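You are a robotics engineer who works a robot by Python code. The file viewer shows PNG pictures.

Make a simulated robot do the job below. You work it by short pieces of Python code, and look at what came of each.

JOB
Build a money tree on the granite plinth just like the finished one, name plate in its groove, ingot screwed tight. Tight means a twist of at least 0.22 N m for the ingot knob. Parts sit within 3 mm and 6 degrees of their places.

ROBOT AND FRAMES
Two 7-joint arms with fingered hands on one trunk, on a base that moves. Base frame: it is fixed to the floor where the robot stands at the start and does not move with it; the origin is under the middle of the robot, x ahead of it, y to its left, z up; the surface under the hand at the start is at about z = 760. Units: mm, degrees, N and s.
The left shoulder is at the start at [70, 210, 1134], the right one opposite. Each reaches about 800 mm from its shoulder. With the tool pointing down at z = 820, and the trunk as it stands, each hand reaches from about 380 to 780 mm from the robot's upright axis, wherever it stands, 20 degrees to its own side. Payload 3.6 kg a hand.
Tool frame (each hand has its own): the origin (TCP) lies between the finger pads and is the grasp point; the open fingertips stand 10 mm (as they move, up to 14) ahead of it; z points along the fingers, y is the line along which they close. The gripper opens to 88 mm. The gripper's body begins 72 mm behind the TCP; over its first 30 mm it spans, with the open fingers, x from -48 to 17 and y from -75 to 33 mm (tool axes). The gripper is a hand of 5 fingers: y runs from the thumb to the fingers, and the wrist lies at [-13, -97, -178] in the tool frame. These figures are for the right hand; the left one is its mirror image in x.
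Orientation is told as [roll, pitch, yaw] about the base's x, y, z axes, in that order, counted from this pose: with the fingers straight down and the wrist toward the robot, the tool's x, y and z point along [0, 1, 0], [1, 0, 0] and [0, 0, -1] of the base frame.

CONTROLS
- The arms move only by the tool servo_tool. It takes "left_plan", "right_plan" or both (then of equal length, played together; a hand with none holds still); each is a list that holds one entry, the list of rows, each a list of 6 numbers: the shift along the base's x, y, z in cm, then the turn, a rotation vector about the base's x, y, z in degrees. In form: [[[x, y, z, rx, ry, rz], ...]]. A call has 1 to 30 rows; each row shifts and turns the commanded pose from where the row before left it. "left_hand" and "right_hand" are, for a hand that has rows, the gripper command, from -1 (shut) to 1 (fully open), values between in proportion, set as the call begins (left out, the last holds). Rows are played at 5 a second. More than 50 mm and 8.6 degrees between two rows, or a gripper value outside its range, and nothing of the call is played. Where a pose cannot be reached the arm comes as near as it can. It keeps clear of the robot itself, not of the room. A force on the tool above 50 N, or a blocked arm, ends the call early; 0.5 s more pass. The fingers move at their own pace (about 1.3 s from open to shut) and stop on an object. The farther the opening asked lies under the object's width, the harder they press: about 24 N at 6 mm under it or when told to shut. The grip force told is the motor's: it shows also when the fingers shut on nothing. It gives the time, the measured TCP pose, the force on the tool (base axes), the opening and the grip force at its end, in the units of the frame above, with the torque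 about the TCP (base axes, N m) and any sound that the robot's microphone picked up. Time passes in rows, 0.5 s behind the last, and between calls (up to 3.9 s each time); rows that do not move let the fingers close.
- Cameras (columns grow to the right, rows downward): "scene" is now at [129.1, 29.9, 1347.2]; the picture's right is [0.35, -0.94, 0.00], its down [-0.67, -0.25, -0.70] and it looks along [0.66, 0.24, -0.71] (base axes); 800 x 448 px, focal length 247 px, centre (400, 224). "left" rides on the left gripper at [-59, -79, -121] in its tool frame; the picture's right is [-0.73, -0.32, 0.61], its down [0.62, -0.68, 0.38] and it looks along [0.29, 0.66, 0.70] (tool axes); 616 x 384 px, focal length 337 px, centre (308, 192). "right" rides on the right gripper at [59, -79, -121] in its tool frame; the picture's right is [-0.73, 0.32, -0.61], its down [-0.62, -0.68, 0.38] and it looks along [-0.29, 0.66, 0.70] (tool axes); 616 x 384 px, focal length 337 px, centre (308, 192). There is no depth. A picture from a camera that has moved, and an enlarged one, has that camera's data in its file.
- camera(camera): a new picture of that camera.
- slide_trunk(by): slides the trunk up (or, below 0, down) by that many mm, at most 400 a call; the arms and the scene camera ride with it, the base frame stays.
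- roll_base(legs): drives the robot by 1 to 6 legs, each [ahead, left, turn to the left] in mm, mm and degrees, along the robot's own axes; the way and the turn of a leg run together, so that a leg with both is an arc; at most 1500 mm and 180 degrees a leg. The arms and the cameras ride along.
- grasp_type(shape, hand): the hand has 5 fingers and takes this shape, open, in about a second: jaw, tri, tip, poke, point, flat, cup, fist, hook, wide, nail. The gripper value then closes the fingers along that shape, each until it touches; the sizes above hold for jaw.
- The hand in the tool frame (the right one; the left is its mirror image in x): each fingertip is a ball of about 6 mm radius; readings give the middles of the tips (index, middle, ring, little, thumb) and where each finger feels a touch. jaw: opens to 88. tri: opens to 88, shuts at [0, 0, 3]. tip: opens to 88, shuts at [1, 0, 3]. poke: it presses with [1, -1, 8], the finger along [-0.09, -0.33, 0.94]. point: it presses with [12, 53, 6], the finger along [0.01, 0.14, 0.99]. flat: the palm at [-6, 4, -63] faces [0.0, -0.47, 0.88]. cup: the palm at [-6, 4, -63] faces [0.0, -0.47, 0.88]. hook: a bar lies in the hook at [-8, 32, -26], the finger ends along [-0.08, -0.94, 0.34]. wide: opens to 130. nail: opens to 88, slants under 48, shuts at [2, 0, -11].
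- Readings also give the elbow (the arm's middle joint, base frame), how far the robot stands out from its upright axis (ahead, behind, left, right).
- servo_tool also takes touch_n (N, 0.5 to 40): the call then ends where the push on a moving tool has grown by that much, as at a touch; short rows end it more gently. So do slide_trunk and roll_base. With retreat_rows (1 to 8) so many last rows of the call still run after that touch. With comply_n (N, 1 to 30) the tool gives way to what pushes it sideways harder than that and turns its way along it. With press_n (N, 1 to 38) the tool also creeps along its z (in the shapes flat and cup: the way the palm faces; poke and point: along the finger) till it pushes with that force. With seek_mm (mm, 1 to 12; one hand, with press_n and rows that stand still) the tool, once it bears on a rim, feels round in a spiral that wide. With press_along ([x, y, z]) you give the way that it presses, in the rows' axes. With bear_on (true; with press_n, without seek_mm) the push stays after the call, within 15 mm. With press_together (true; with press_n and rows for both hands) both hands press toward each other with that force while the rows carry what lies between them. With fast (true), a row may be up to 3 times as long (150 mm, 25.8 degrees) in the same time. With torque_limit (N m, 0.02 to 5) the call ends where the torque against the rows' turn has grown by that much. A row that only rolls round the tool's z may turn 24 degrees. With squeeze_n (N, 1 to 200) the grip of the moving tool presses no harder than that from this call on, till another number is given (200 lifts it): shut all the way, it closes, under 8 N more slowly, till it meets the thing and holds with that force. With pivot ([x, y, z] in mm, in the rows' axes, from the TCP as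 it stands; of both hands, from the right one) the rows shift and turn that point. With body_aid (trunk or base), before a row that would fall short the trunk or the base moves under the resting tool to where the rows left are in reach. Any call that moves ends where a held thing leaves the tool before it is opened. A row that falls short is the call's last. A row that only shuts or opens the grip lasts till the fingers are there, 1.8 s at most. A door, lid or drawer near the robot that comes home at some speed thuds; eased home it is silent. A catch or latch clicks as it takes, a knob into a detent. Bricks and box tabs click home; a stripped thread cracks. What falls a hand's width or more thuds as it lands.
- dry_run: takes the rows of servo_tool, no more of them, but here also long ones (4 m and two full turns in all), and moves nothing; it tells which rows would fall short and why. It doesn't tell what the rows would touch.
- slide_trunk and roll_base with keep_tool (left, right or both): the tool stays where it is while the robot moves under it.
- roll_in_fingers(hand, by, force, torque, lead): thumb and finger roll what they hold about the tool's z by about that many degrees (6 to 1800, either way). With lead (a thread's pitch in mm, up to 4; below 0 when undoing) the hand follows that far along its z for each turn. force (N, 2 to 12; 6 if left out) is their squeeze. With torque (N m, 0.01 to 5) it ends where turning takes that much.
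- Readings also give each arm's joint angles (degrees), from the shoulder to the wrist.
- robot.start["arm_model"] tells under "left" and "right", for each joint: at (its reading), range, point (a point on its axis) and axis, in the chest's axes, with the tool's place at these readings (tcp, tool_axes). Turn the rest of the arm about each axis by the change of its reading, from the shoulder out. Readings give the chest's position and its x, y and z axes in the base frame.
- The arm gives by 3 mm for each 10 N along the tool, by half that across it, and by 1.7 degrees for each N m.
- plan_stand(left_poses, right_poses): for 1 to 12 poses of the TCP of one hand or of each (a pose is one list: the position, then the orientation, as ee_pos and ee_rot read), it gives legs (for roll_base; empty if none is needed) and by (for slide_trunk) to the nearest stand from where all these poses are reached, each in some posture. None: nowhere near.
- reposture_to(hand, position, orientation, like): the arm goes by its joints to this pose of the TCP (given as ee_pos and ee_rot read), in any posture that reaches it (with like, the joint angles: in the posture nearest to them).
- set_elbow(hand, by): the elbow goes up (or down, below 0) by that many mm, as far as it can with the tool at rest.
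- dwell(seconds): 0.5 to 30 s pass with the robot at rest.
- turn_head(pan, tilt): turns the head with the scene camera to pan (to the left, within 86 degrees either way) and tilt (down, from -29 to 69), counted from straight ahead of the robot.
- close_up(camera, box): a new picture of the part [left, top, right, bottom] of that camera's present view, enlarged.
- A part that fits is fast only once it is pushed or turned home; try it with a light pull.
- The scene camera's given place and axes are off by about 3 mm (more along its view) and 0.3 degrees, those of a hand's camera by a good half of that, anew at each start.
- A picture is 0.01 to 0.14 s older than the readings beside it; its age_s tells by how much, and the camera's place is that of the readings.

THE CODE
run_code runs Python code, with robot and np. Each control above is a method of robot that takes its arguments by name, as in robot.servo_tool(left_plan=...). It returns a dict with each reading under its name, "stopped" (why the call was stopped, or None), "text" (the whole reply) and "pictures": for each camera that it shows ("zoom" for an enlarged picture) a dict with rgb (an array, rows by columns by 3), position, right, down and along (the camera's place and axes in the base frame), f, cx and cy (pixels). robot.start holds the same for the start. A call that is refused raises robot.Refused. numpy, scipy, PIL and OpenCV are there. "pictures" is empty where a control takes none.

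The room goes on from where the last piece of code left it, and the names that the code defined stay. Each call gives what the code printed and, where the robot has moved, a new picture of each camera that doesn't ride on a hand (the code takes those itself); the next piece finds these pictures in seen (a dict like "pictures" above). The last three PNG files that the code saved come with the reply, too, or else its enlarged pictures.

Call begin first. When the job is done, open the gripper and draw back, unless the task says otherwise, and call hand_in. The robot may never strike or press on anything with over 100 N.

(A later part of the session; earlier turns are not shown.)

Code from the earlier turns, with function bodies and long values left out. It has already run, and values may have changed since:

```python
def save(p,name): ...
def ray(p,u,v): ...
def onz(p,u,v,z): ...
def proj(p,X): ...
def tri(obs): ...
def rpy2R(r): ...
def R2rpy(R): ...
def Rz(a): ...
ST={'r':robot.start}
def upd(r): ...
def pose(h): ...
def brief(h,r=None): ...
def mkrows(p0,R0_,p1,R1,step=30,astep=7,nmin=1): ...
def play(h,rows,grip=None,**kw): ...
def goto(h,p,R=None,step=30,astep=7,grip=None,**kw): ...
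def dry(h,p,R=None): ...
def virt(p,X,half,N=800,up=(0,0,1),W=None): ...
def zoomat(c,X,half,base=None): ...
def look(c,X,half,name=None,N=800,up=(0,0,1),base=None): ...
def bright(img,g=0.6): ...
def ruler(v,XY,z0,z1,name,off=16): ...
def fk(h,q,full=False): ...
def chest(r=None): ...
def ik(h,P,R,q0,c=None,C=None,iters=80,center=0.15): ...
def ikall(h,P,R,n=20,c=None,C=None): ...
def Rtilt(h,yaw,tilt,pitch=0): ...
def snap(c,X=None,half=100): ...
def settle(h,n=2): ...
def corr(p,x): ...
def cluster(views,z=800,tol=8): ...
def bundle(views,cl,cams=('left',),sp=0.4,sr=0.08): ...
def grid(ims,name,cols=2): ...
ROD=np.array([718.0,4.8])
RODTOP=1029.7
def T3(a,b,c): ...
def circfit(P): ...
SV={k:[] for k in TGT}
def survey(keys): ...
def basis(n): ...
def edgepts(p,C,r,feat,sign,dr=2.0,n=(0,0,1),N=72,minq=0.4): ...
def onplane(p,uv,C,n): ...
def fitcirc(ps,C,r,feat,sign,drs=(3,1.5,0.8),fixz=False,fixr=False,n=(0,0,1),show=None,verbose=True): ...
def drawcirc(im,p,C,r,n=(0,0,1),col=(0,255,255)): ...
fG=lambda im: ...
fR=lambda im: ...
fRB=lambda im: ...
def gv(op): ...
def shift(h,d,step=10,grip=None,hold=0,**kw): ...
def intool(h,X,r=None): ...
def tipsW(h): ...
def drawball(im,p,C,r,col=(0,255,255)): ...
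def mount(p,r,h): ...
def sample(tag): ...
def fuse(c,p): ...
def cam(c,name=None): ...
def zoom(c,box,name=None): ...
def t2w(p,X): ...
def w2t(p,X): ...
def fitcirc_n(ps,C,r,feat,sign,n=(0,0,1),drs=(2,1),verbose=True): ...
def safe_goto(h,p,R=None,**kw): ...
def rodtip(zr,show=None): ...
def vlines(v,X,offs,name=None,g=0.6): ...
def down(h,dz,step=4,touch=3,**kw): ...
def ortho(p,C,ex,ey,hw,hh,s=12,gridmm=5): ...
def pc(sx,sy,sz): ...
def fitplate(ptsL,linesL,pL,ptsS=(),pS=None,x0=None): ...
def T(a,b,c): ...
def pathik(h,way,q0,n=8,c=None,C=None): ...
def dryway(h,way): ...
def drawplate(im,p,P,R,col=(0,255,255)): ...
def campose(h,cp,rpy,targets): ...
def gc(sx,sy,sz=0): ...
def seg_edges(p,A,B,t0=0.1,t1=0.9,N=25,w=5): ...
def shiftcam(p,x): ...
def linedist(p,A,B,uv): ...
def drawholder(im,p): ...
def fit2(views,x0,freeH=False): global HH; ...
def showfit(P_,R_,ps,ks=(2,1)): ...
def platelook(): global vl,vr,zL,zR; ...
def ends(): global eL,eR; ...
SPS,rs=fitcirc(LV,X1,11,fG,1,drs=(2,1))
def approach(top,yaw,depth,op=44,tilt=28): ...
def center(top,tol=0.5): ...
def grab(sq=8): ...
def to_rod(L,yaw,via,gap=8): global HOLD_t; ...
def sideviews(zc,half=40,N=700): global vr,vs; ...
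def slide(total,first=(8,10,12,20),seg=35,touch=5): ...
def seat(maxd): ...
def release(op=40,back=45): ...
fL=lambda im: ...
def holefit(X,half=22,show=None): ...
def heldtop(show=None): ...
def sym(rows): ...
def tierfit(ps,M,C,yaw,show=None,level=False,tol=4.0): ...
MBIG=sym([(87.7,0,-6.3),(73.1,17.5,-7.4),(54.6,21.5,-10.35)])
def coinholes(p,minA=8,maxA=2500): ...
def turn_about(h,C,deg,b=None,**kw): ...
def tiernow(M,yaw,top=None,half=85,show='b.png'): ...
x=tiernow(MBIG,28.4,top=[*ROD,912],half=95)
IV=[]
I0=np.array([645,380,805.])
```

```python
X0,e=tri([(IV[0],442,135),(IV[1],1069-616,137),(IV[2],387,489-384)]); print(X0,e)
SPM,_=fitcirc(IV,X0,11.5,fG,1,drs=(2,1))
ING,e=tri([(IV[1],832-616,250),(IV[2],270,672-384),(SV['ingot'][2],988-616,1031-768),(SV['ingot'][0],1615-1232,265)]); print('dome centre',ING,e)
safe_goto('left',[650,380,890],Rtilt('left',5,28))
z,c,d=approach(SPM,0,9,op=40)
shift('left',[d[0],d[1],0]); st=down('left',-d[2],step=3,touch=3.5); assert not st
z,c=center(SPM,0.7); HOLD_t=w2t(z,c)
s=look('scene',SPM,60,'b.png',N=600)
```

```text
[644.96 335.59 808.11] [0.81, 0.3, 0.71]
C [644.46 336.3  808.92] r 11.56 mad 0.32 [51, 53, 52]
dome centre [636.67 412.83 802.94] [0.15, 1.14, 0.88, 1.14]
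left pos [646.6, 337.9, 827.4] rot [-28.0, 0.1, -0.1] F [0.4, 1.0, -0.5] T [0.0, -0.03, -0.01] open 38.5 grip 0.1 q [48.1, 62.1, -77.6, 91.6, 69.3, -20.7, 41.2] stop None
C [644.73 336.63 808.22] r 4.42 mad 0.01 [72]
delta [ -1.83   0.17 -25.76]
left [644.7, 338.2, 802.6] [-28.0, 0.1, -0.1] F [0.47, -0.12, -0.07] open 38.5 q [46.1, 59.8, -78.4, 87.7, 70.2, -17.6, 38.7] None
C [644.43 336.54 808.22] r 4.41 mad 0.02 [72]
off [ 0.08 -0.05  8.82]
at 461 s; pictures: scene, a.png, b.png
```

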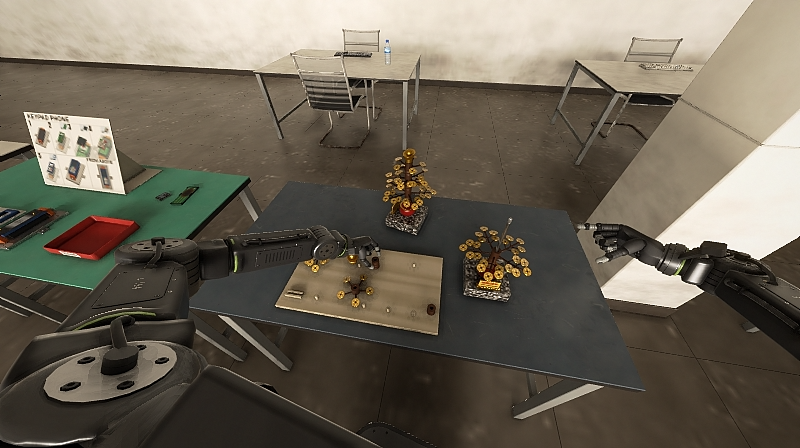

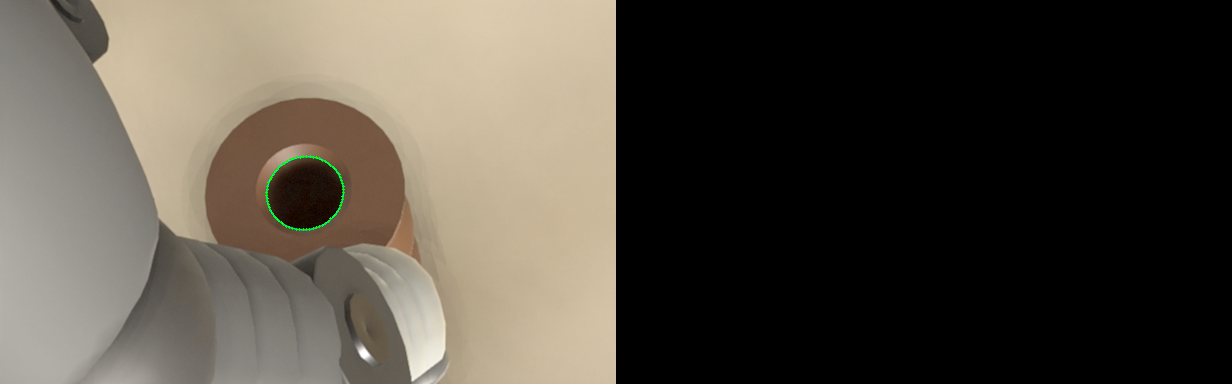

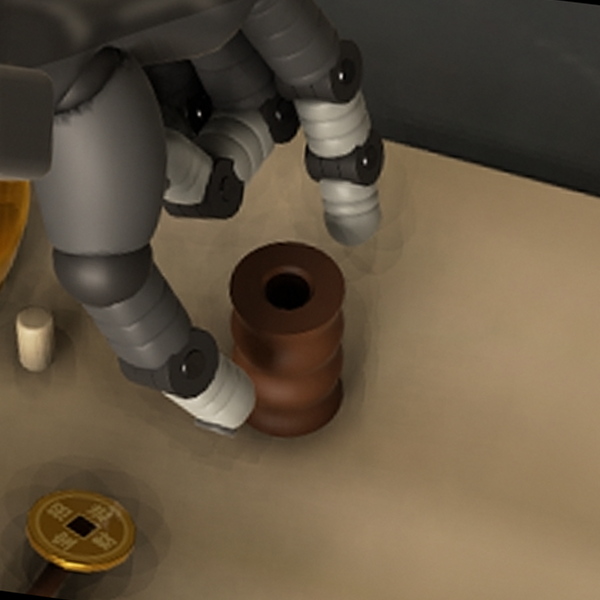

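```python
grab(7)
r=shift('left',[0,0,22],step=2.5,hold=2); print(r['left_opening'],r.get('left_touch')); assert r['left_opening']>12
shift('left',[0,0,50],step=10)
to_rod(37.5,5,[([640,200,1010],3)],gap=6)
sideviews(1045,36)
```

```text
left pos [644.7, 338.2, 802.6] rot [-28.0, 0.1, -0.1] F [0.0, -0.3, -0.1] T [0.02, -0.02, 0.03] open 14.1 grip 7.1 q [46.1, 59.8, -78.4, 87.7, 70.2, -17.6, 38.7] stop None
[0.11, -0.13, 0.04] [-0.3, 11.4, 4.3] [0.3, -16.6, 2.2] [[-0.7, 8.1, 4.0], None, None, None, [-0.4, -12.2, 1.9]]
14.1 [[-1.2, 7.9, 4.2], None, None, None, [-0.5, -12.3, 2.6]]
left pos [709.7, 46.6, 1073.2] rot [-28.0, -0.3, 5.1] F [-0.7, -1.0, -0.8] T [0.0, 0.0, 0.0] open 14.5 grip 6.7 q [75.7, 23.0, -69.4, 95.0, 47.8, -70.9, 83.5] stop None
[[-0.7, 8.3, 4.4], None, None, None, [0.1, -12.9, 1.5]]
C [ 707.33   45.1  1079.75] r 4.42 mad 0.04 [72]
rod tip [ 718.53    4.51 1029.7 ] r 3.73
delta [ 11.2  -40.59  -7.25]
left pos [720.2, 5.7, 1067.2] rot [-28.0, -0.3, 5.1] F [-0.2, 0.8, -0.8] T [-0.02, -0.02, 0.01] open 14.5 grip 7.1 q [76.8, 15.7, -71.6, 87.3, 46.0, -69.3, 84.5] stop None
code79:23: RuntimeWarning: Mean of empty slice.
  row=cv2.GaussianBlur(v['rgb'][int(v0)-8:int(v0)+8].astype(np.float32).mean(0)[None],(0,0),1)[0]; g=np.linalg.norm(np.gradient(row,axis=0),axis=1)
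numpy/_core/_methods.py:136: RuntimeWarning: invalid value encountered in divide
  ret = um.true_divide(
px/mm 9.72 right [ 0.98 -0.18  0.  ] rodoff -9.23
px/mm 9.72 right [-0.21 -0.98  0.  ] rodoff -4.60
at 477 s; pictures: scene, a.png
```

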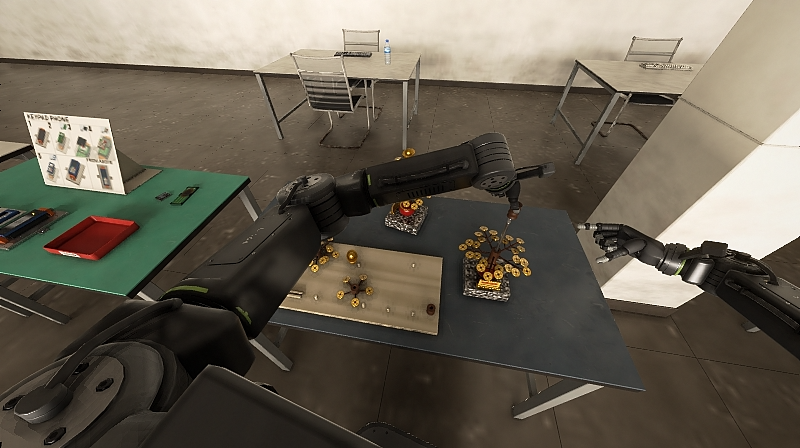

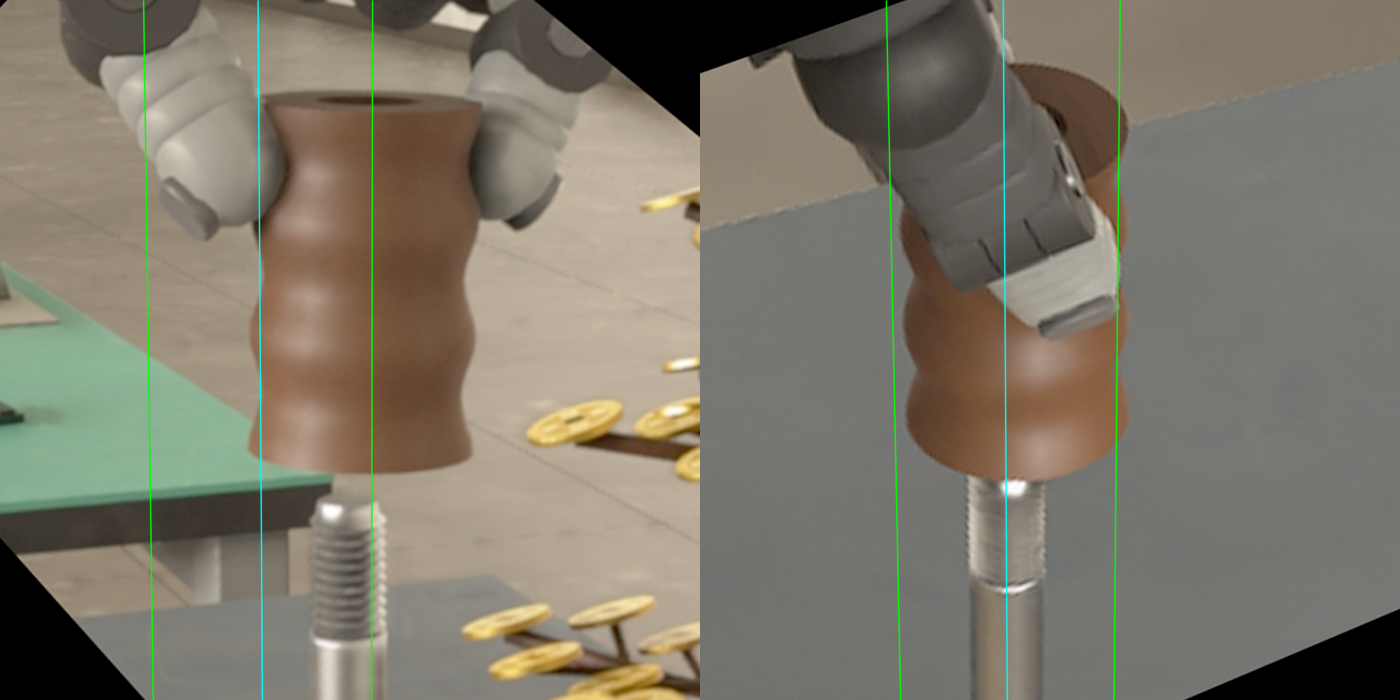

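```python
b=cam('left'); piv=t2w(b,HOLD_t)+[0,0,-37.5]-b['tp']
play('left',[[-0.05,0.06,-0.1,0,-0.45,0]]*2+[[0.]*6]*3,pivot=list(map(float,piv)))
def sv(zc=1040,half=30,N=600):
    vr=look('right',[*ROD,zc],half,N=N); vs=look('scene',[*ROD,zc],half,N=N); grid([bright(vr['rgb']),bright(vs['rgb'])],'a.png'); print('px/mm',N/2/half,vr['right'],vs['right'])
sv(1043)
```

```text
px/mm 10.0 [ 0.98 -0.18  0.  ] [-0.21 -0.98  0.  ]
at 478 s; pictures: scene, a.png
```

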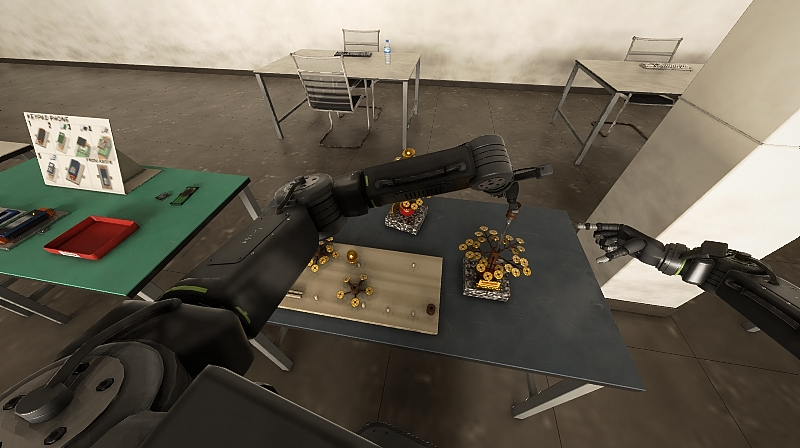

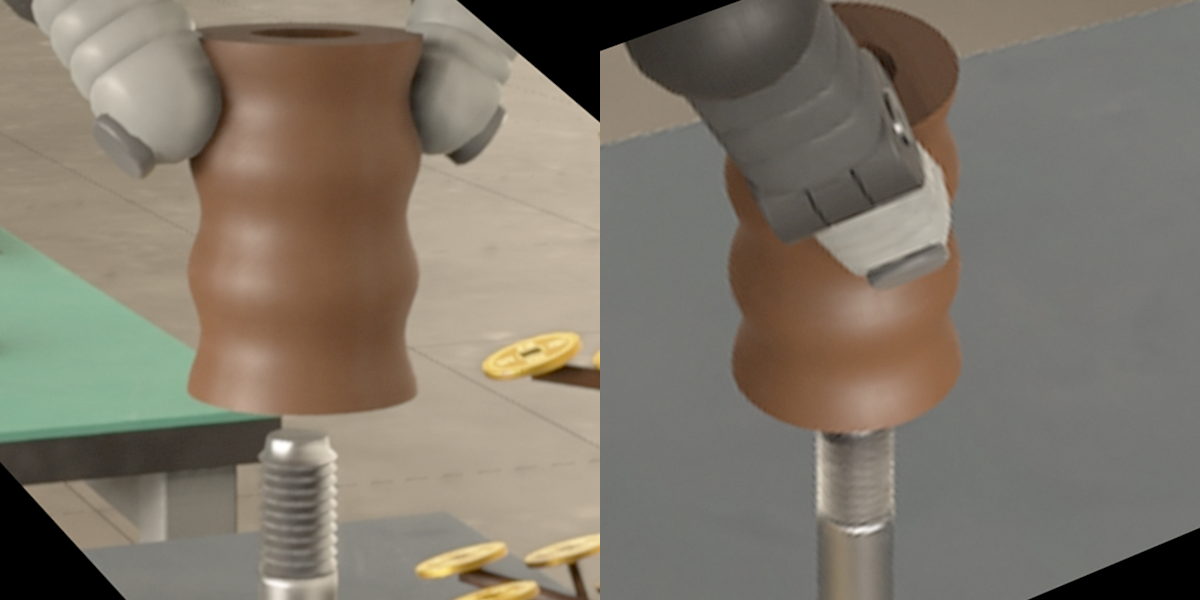

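```python
shift('left',[-0.5,-0.7,0],hold=1)
st=slide(115)
assert not st
st=seat(12)
cam('left','a.png'); look('right',[*ROD,925],40,'b.png',N=600);
```

```text
left [718.7, 7.4, 1057.8] [-28.3, -0.9, 5.0] F [0.21, 0.05, -0.17] open 14.5 q [75.6, 16.3, -72.0, 88.4, 44.3, -68.3, 85.3] None
left [718.8, 8.6, 1046.6] [-28.3, -0.9, 5.0] F [0.04, -0.19, -0.24] open 14.4 q [74.5, 16.5, -72.3, 88.4, 43.4, -67.5, 85.4] None
left [719.1, 8.1, 1035.8] [-28.3, -0.9, 5.0] F [0.3, -0.56, 0.31] open 14.4 q [73.2, 16.6, -72.8, 88.2, 42.2, -66.5, 85.6] None
left [718.4, 7.9, 1015.2] [-28.3, -0.9, 5.0] F [0.67, -1.47, 0.16] open 14.4 q [71.1, 16.6, -73.5, 87.9, 40.1, -64.8, 86.1] None
left [718.9, 8.2, 981.5] [-28.2, -1.2, 5.1] F [-0.16, -0.09, 0.01] open 14.4 q [68.3, 16.4, -75.7, 86.1, 36.6, -61.1, 87.3] None
left [718.2, 8.1, 951.8] [-28.2, -1.2, 5.1] F [-0.07, -0.26, 0.02] open 14.2 q [65.3, 16.0, -76.5, 84.1, 33.8, -58.2, 87.5] None
STOPPED: stopped in row 10 (left hand): the force on the tool changed by as much as was asked; the commanded pose now lies on the row's line, as far along as the tool got
left [717.3, 8.1, 942.6] [-28.2, -1.2, 5.1] F [-1.3, -0.6, 1.4] open 14.3 q [64.2, 15.7, -76.6, 83.3, 32.8, -57.2, 87.5] stopped in row 10 (left hand): the force on the tool changed by as much as was asked; the commanded pose now lies on the row's line, as far along as the tool got
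seat [717.2, 8.2, 942.6] [-0.13, -0.95, 2.0]
at 496 s; pictures: scene, a.png, b.png
```

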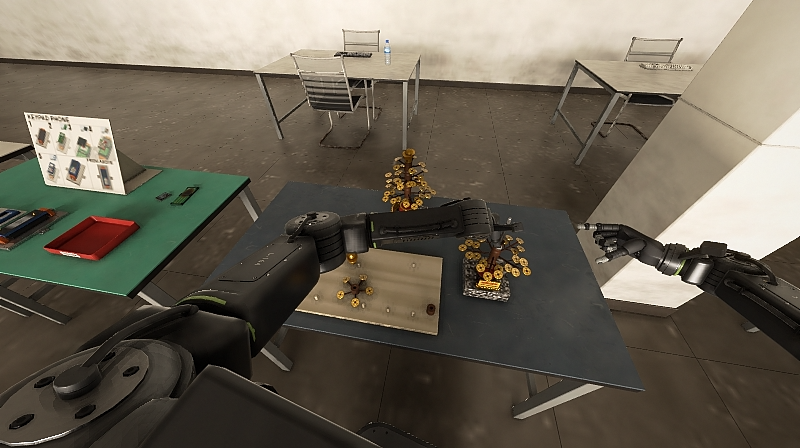

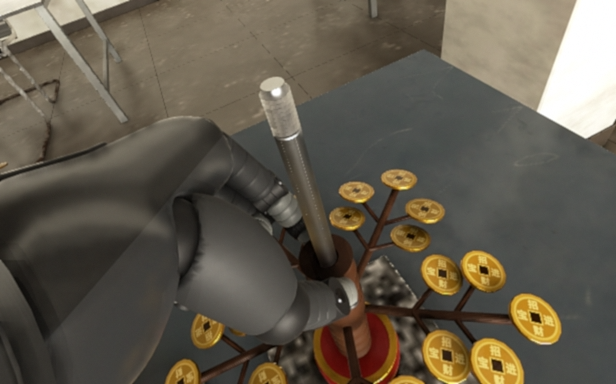

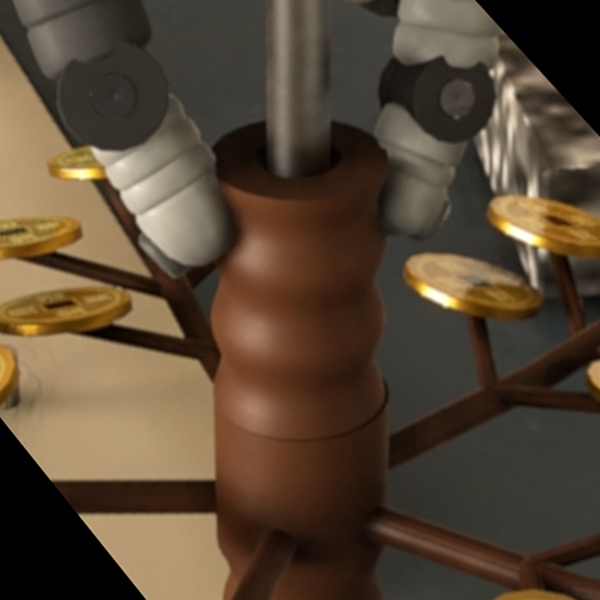

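```python
release(op=36,back=45)
x=tiernow(MBIG,28.4,top=[*ROD,911.5],half=95)
Mv=SV['mid']; MDt=np.array([621.3,535.5,796.])
for nm,a,b_ in [('tipA',(864,104),(940,469)),('tipB',(1067,197),(1102,621))]:
    X_,e=tri([(Mv[0],a[0]-616,a[1]),(Mv[1],b_[0]-616,b_[1]-384)]); print(nm,X_,e,np.linalg.norm(X_[:2]-MDt[:2]),np.degrees(np.arctan2(*(X_-MDt)[1::-1]))%72)
for v in Mv:
    c,_=fitcirc([v],MDt-[0,0,.7],4.45,fL,1,drs=(3,1.5,.8),fixz=True)
    for u,v_,A in coinholes(v):
        X_=onz(v,u,v_,790); print('   %.1f %.1f'%(np.linalg.norm(X_[:2]-c[:2]),np.degrees(np.arctan2(*(X_-c)[1::-1]))%72),end=';')
    print()
for v in SV['small']:
    c,_=fitcirc([v],[542.9,355,795.3],4.45,fL,1,drs=(3,1.5,.8),fixz=True)
    for u,v_,A in coinholes(v):
        X_=onz(v,u,v_,791); print('   %.1f %.1f'%(np.linalg.norm(X_[:2]-c[:2]),np.degrees(np.arctan2(*(X_-c)[1::-1]))%72),end=';')
    print()
```

```text
37.6 None
left pos [715.7, 29.7, 981.4] rot [-28.2, -1.2, 5.1] F [-0.8, 0.3, 0.4] T [0.04, -0.02, 0.01] open 37.6 grip 0.0 q [66.8, 19.9, -73.9, 89.4, 36.9, -61.6, 85.7] stop None

tier [717.93   5.03 911.46] tilt rx,ry [-0.32 -0.02] yaw mod 72: 28.4 n 13 mad 0.04
tipA [687.1  526.92 787.16] [0.2, 0.2] 66.3573366053044 64.56708584416437
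tipB [633.07 470.83 788.12] [0.38, 0.38] 65.73111159972163 64.31490137521631
C [620.8  535.67 795.3 ] r 4.21 mad 0.04 [72]
   65.3 64.4;   40.2 18.6;   40.0 38.3;   1.2 51.1;   41.0 36.5;   41.5 18.3;   39.8 37.0;   39.8 19.9;   65.3 64.6;
C [620.39 534.93 795.3 ] r 4.27 mad 0.06 [72]
   65.6 64.5;   65.5 64.2;   41.5 18.2;   1.6 62.4;   65.3 64.6;   42.2 37.0;   42.3 19.3;   40.0 18.8;   39.8 37.2;   41.0 36.3;   40.0 19.9;
C [544.01 354.84 795.3 ] r 4.25 mad 0.05 [72]
   43.4 65.0;   43.3 64.5;   44.0 65.1;   2.9 3.4;   146.7 52.6;   43.6 63.9;   44.2 64.4;   112.7 28.5;
C [542.58 355.15 795.3 ] r 4.34 mad 0.03 [72]
   43.1 64.8;   43.4 65.0;   1.6 21.9;   43.2 64.4;   43.7 64.7;
C [542.63 355.35 795.3 ] r 4.16 mad 0.05 [72]
   43.0 64.3;   3.7 8.0;   43.9 65.5;   43.1 65.3;   43.5 63.7;   44.2 64.4;
at 501 s; pictures: scene, b.png
```

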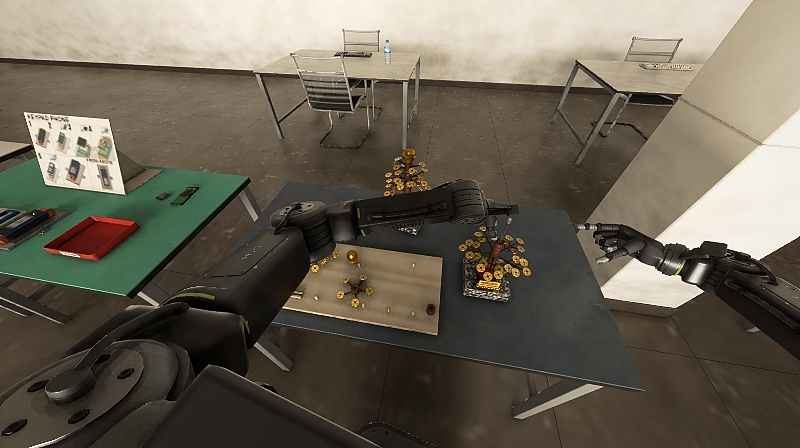

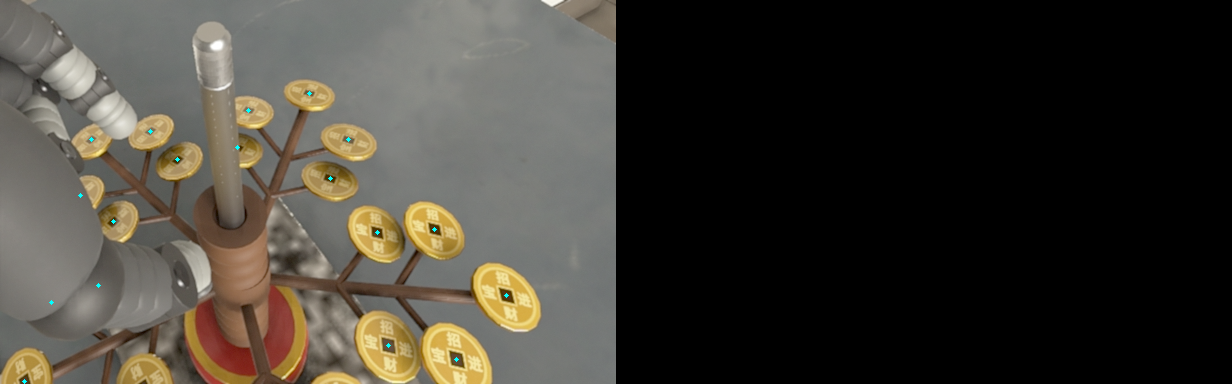

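```python
MMID=sym([(65.7,0,-6.6),(41.0,27,-9.0)]); MSM=sym([(43.6,0,-5.5)])
shift('left',[-15,70,25],step=15)
safe_goto('left',[640,350,930],Rtilt('left',10.4,28),step=25)
MDt=np.array([621.0,535.4,795.5])
R=Rtilt('left',10.4,28); safe_goto('left',MDt+[0,0,70],R,grip=gv(32),step=25)
z,c,d=approach(MDt,10.4,6,op=32)
fitcirc([z],c,12,fG,1,drs=(2,1),fixr=True)
x=tiernow(MMID,64.4,top=c,half=70)
```

```text
left pos [623.7, 536.2, 814.7] rot [-27.9, 0.1, 10.3] F [0.0, -0.5, -0.6] T [-0.01, -0.02, 0.01] open 32.4 grip 0.1 q [35.0, 70.5, -64.8, 69.6, 131.6, -23.3, -22.4] stop None
C [620.73 535.55 794.8 ] r 4.47 mad 0.02 [57]
delta [ -1.98   0.51 -22.32]
C [620.44 534.9  799.7 ] r 12.00 mad 0.28 [44]

tier [620.17 534.75 795.22] tilt rx,ry [ 0.5  -1.27] yaw mod 72: 65.1 n 7 mad 0.12
at 511 s; pictures: scene, a.png, b.png
```

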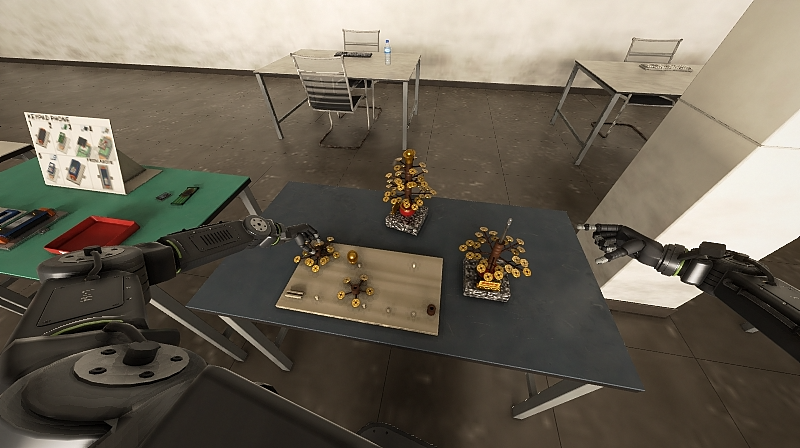

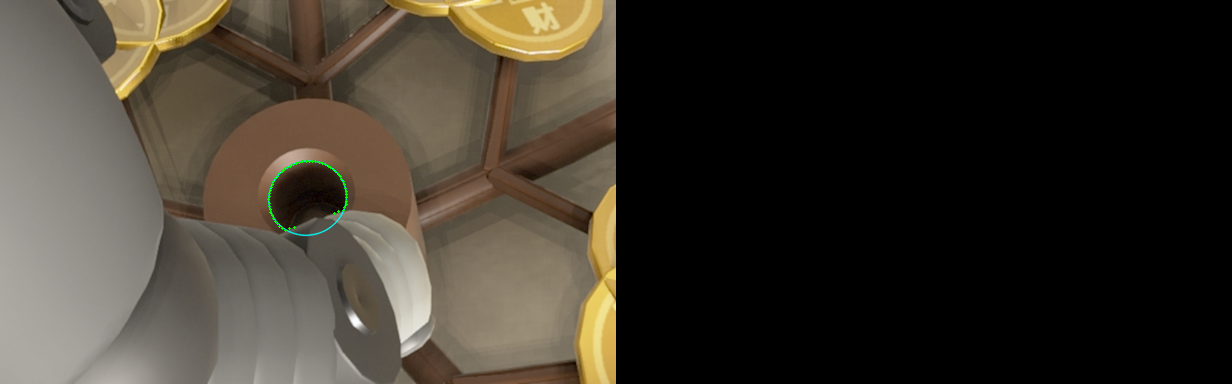

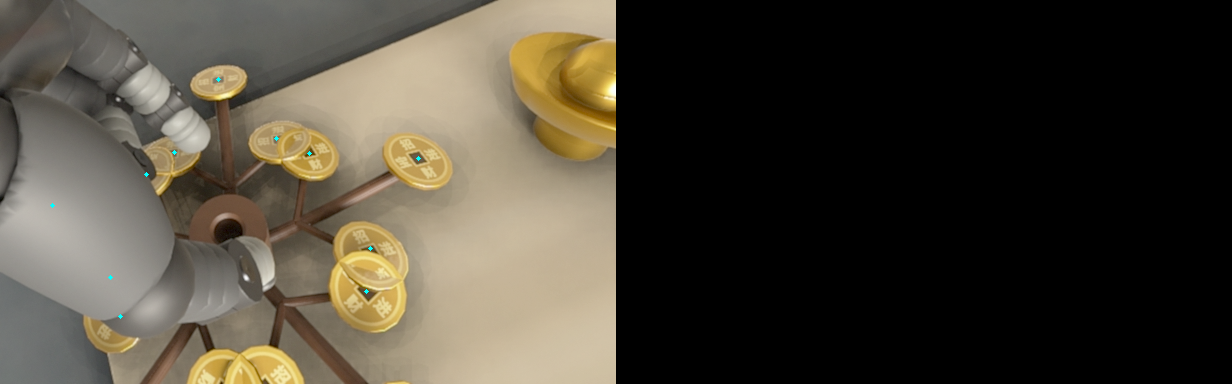

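```python
shift('left',[d[0],d[1],0]); st=down('left',-d[2],step=2,touch=3); assert not st
z,c=center(MDt,0.6); HOLD_t=w2t(z,c)
x0=tiernow(MMID,64.4,top=c,half=70,show='a.png')
grab(7)
r=shift('left',[0,0,22],step=2.5,hold=3); print(r['left_opening'],r['left_mean force'],r.get('left_touch')); assert r['left_opening']>12
x=tiernow(MMID,62,half=70)
```

```text
left [620.7, 537.8, 791.3] [-28.0, 0.0, 10.3] F [-0.07, 0.07, -0.12] open 32.4 q [31.6, 67.0, -61.7, 65.2, 134.1, -23.9, -27.7] None
C [620.46 535.84 794.8 ] r 4.48 mad 0.02 [72]
off [ 0.21 -0.1   6.83]

tier [618.84 535.9  797.46] tilt rx,ry [-0.75 -0.28] yaw mod 72: 64.6 n 8 mad 0.17
left pos [620.7, 537.7, 791.3] rot [-28.0, 0.0, 10.3] F [0.5, -0.5, -0.9] T [0.0, 0.02, -0.02] open 18.6 grip 6.9 q [31.6, 67.0, -61.7, 65.2, 134.1, -23.9, -27.7] stop None
[-0.11, 0.02, 0.03] [0.9, 14.2, 3.1] [0.1, -16.1, 2.1] [[0.0, 10.3, 3.1], None, None, None, [-0.4, -12.3, 2.9]]
17.8 [-0.03, -0.15, -0.38] [[1.4, 11.4, 2.5], None, None, None, [-0.8, -12.0, 2.6]]

tier [619.2  534.42 818.93] tilt rx,ry [-0.82  0.78] yaw mod 72: 71.1 n 8 mad 0.11
at 520 s; pictures: scene, a.png, b.png
```

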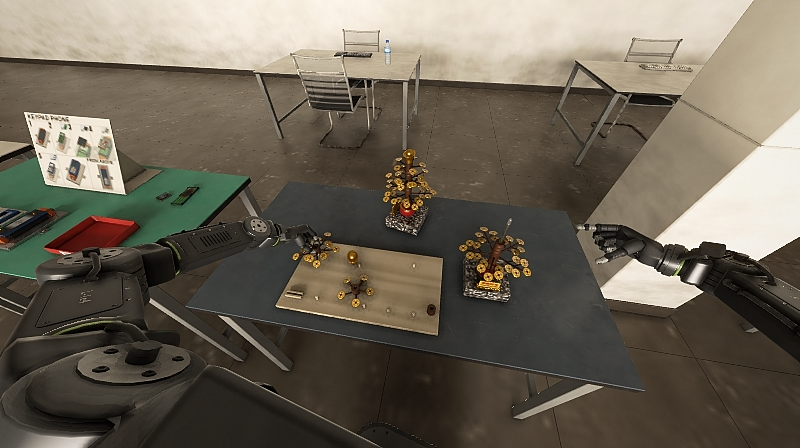

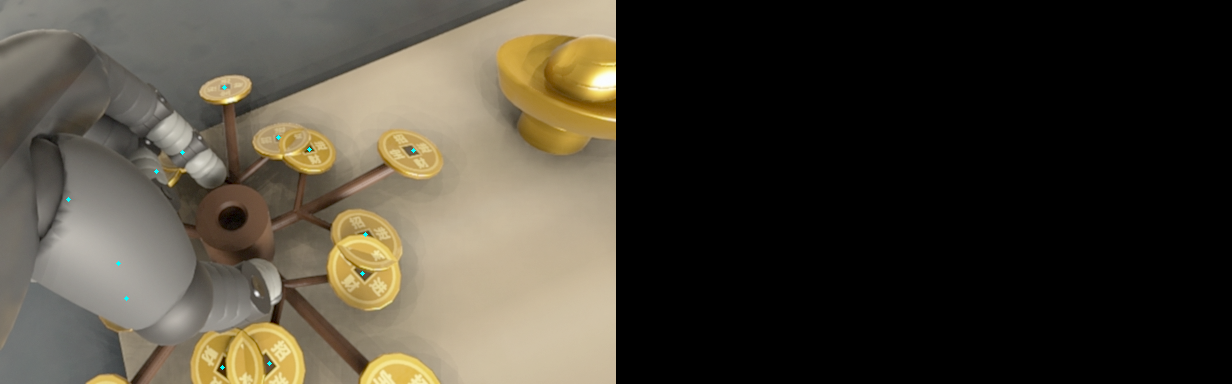

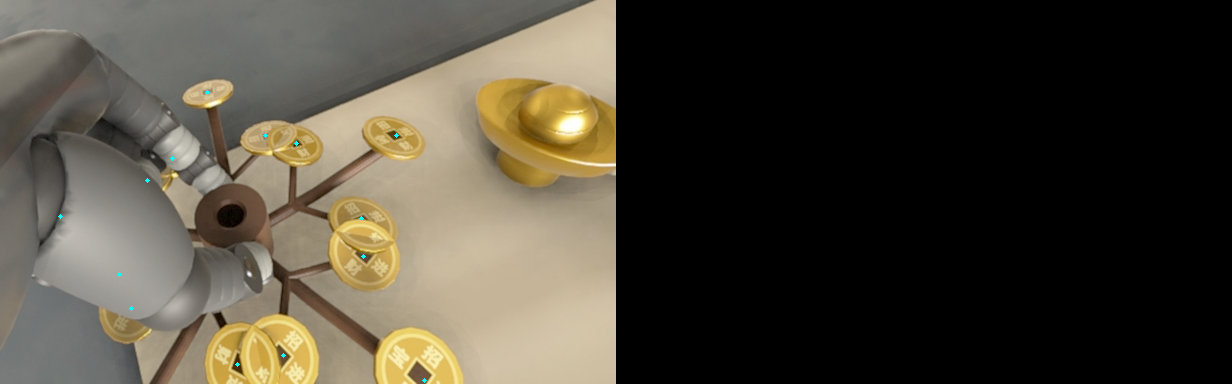

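```python
shift('left',[0,0,35],step=10)
R=Rtilt('left',4,28)
safe_goto('left',[620,330,950],R,step=22); print(ST['r'].get('left_touch'))
safe_goto('left',[645,170,1072],R,step=22); print(ST['r'].get('left_touch'))
z,c=heldtop(); HOLD_t=w2t(z,c)
safe_goto('left',np.r_[ROD+[-1,0],RODTOP+25+14]-R@HOLD_t,R,step=16); settle('left'); brief('left'); print(ST['r'].get('left_touch'))
z,c=heldtop(); HOLD_t=w2t(z,c); x=tiernow(MMID,64.4,half=70)
d=np.r_[ROD+[-0.3,0.3],RODTOP+25+6]-c; print(d)
shift('left',d,step=3,hold=3)
sv(1040)
```

```text
[[1.5, 10.9, 2.9], None, None, None, [-1.8, -12.6, 3.2]]
[[0.3, 10.3, 2.3], None, None, None, [-0.5, -11.6, 3.2]]
C [ 643.09  169.84 1073.19] r 4.48 mad 0.01 [72]
left pos [716.5, 6.0, 1066.1] rot [-27.8, 0.2, 3.9] F [-0.2, -1.0, -0.7] T [0.01, 0.01, -0.01] open 16.2 grip 7.1 q [78.9, 16.5, -74.9, 87.4, 48.6, -66.9, 85.2] stop None
[[1.4, 9.9, 2.9], None, None, None, [-1.1, -12.4, 2.6]]
C [ 717.21    4.22 1069.8 ] r 4.47 mad 0.02 [72]

tier [ 716.54    4.41 1070.21] tilt rx,ry [-1.1  -0.48] yaw mod 72: 69.0 n 9 mad 0.13
[ 0.49  0.88 -9.8 ]
px/mm 10.0 [ 0.98 -0.18  0.  ] [-0.21 -0.98  0.  ]
at 533 s; pictures: scene, b.png, a.png
```

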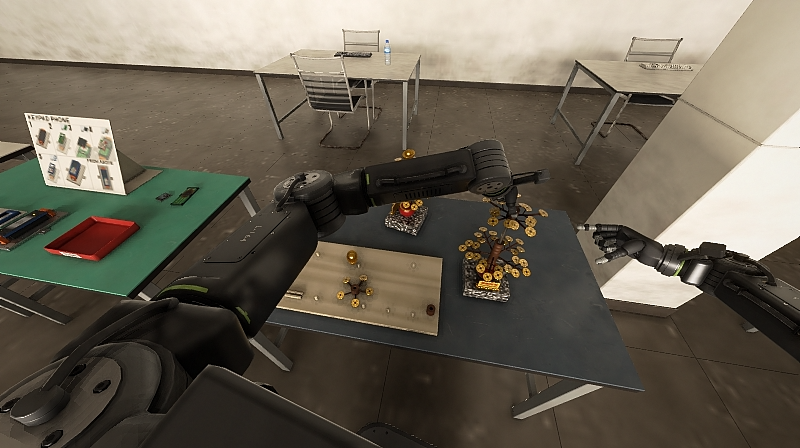

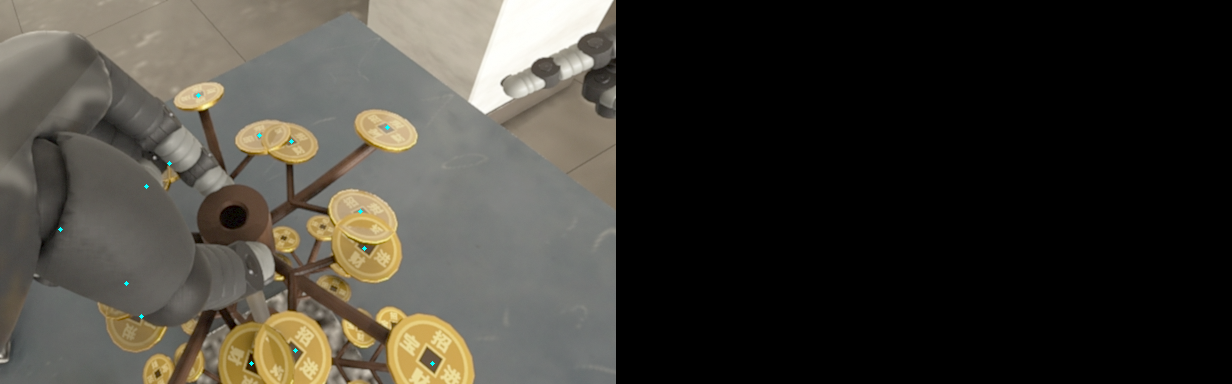

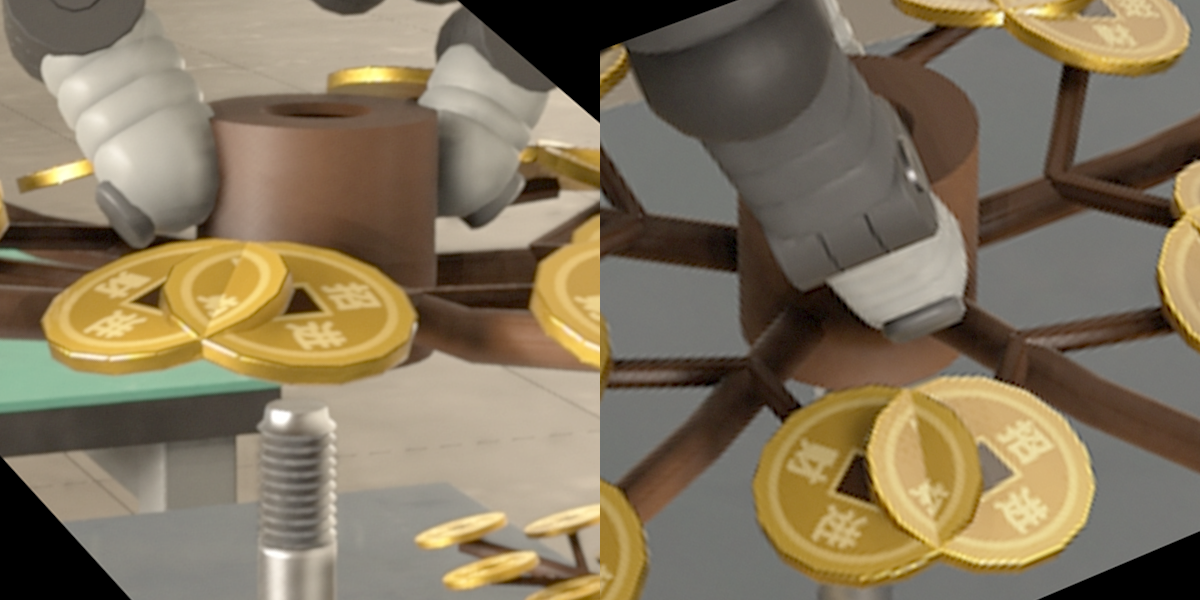

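```python
shift('left',[-1.7,0.6,-2],step=2,hold=2)
sv(1040); print(ST['r'].get('left_touch'))
```

```text
px/mm 10.0 [ 0.98 -0.18  0.  ] [-0.21 -0.98  0.  ]
[[1.0, 10.3, 3.5], None, None, None, [-1.8, -11.6, 2.9]]
at 534 s; pictures: scene, a.png
```

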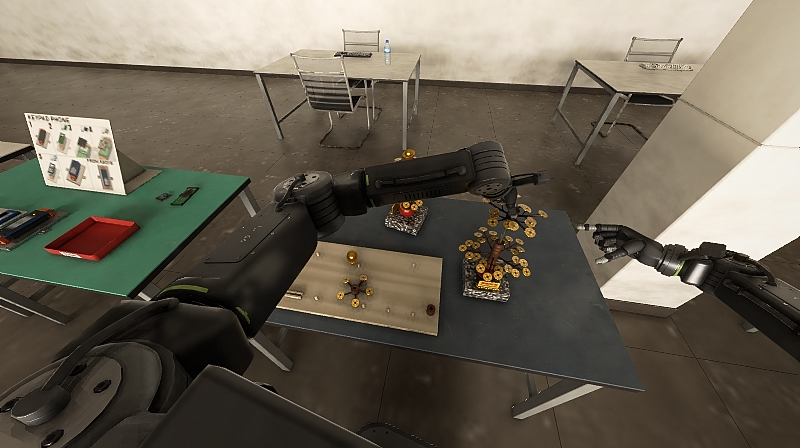

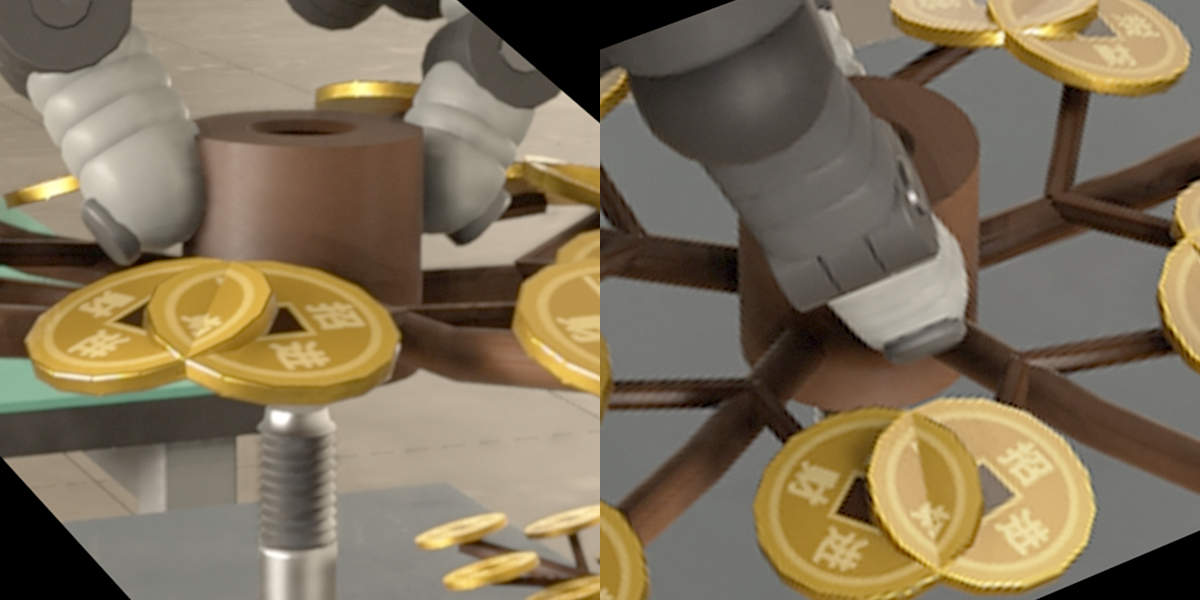

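```python
shift('left',[-0.3,0.25,0],hold=1)
st=slide(78); assert not st
x=tiernow(MMID,69,half=70)
turn_about('left',x[:3],(64.5-x[5]+36)%72-36)
st=seat(12)
x=tiernow(MMID,64.5,half=70); look('right',[*ROD,950],40,'a.png',N=600);
```

```text
left [715.9, 8.0, 1046.6] [-27.8, 0.2, 3.9] F [0.07, 0.21, -0.88] open 16.2 q [76.7, 17.0, -75.5, 87.7, 46.6, -65.4, 85.7] None
left [717.6, 6.8, 1037.0] [-27.8, 0.2, 3.9] F [0.08, 0.17, -0.66] open 18.6 q [75.7, 17.0, -75.9, 87.4, 45.6, -64.6, 85.8] None
left [717.5, 6.3, 1024.4] [-27.8, 0.2, 3.9] F [-0.24, -0.12, -0.75] open 18.6 q [74.4, 16.9, -76.3, 87.2, 44.3, -63.7, 86.1] None
left [716.8, 7.9, 1003.5] [-27.8, 0.2, 3.9] F [0.08, -0.17, -0.61] open 18.6 q [72.3, 16.9, -77.0, 86.5, 42.4, -61.9, 86.4] None
left [716.5, 7.1, 976.2] [-27.8, 0.2, 3.9] F [0.15, -0.25, -0.81] open 17.6 q [70.9, 16.8, -79.2, 85.2, 40.5, -59.0, 87.6] None

tier [716.86   6.   980.56] tilt rx,ry [-1.34  1.69] yaw mod 72: 71.2 n 9 mad 0.17
STOPPED: stopped in row 10 (left hand): the force on the tool changed by as much as was asked; the commanded pose now lies on the row's line, as far along as the tool got
left [715.9, 7.9, 966.7] [-27.8, 0.0, -3.1] F [0.5, -0.8, 2.4] open 18.0 q [70.3, 17.7, -79.4, 82.9, 45.8, -53.0, 77.7] stopped in row 10 (left hand): the force on the tool changed by as much as was asked; the commanded pose now lies on the row's line, as far along as the tool got
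seat [715.9, 7.9, 966.7] [0.0, -0.64, 1.27]

tier [715.66   6.44 971.27] tilt rx,ry [-2.19  0.1 ] yaw mod 72: 65.1 n 8 mad 0.18
at 550 s; pictures: scene, b.png, a.png
```

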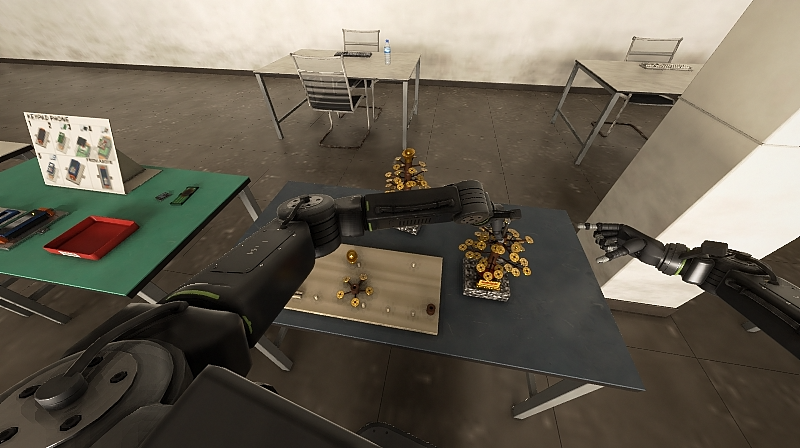

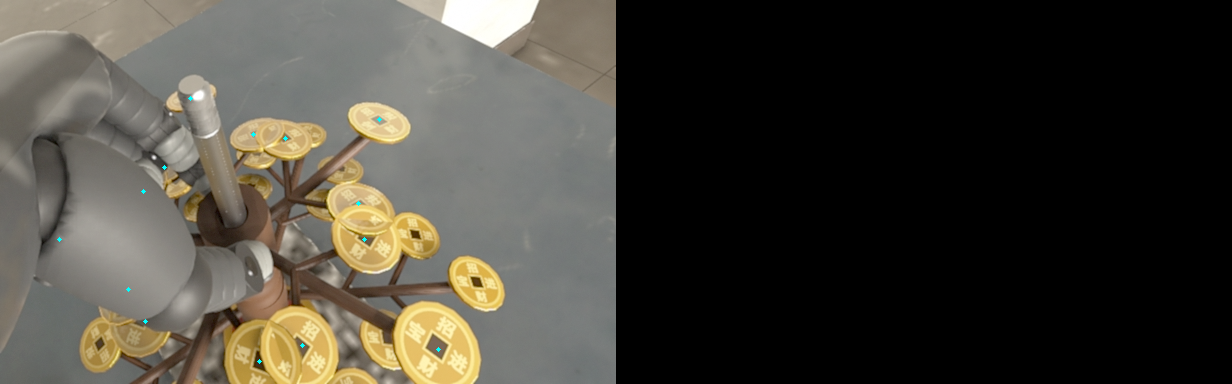

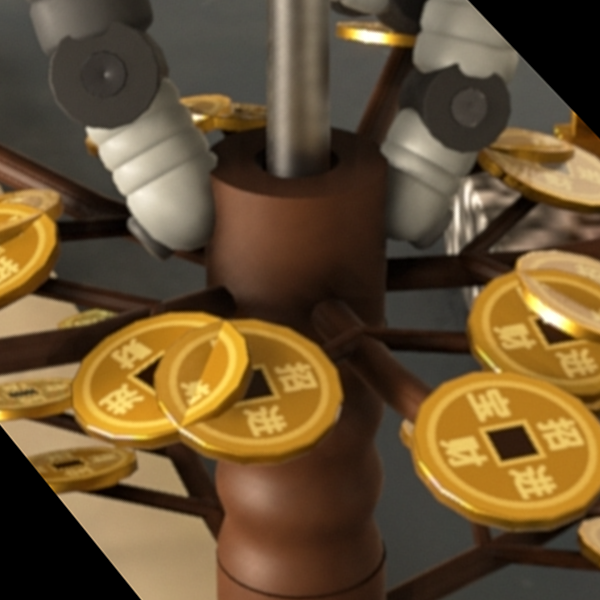

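```python
release(op=30,back=45)
x=tiernow(MMID,64.5,top=[*ROD,971],half=85); x=tiernow(MBIG,28.4,top=[*ROD,911.5],half=95,show=None)
shift('left',[-15,60,15],step=15)
safe_goto('left',[590,160,1000],Rtilt('left',-5,28),step=25)
safe_goto('left',[560,140,900],Rtilt('left',-5,28),step=25)
z,c,d=approach(SPS-[0,0,0.5],-5,8,op=40)
shift('left',[d[0],d[1],0]); st=down('left',-d[2],step=3,touch=3.5); assert not st
z,c=center(SPS-[0,0,0.5],0.7); HOLD_t=w2t(z,c)
```

```text
30.4 [[2.3, 21.9, 10.0], None, None, None, None]
left pos [718.8, 28.0, 1007.9] rot [-27.8, 0.0, -3.1] F [0.5, 0.9, 1.1] T [0.02, 0.01, 0.0] open 30.8 grip 0.1 q [73.3, 21.4, -76.7, 87.2, 50.3, -56.7, 75.6] stop None

tier [717.4    5.09 972.52] tilt rx,ry [-0.44 -1.14] yaw mod 72: 64.6 n 10 mad 0.14

tier [718.39   4.21 911.56] tilt rx,ry [-0.66 -1.17] yaw mod 72: 28.6 n 3 mad 0.01
left pos [560.0, 133.1, 816.8] rot [-27.8, -0.4, -5.1] F [-1.3, -0.4, 1.0] T [-0.03, 0.04, -0.04] open 39.8 grip 0.1 q [42.3, 45.6, -81.3, 111.9, 16.2, -42.6, 89.7] stop None
C [557.74 131.29 795.76] r 4.39 mad 0.01 [72]
delta [ -1.43  -0.37 -26.45]
left [558.5, 133.8, 792.5] [-27.8, -0.4, -5.1] F [-0.15, -0.1, -0.03] open 39.8 q [40.8, 44.2, -82.8, 108.1, 12.8, -39.6, 91.6] None
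C [557.2  132.4  795.76] r 4.35 mad 0.02 [72]
off [-0.39 -0.05  6.56]
at 566 s; pictures: scene, b.png, a.png
```

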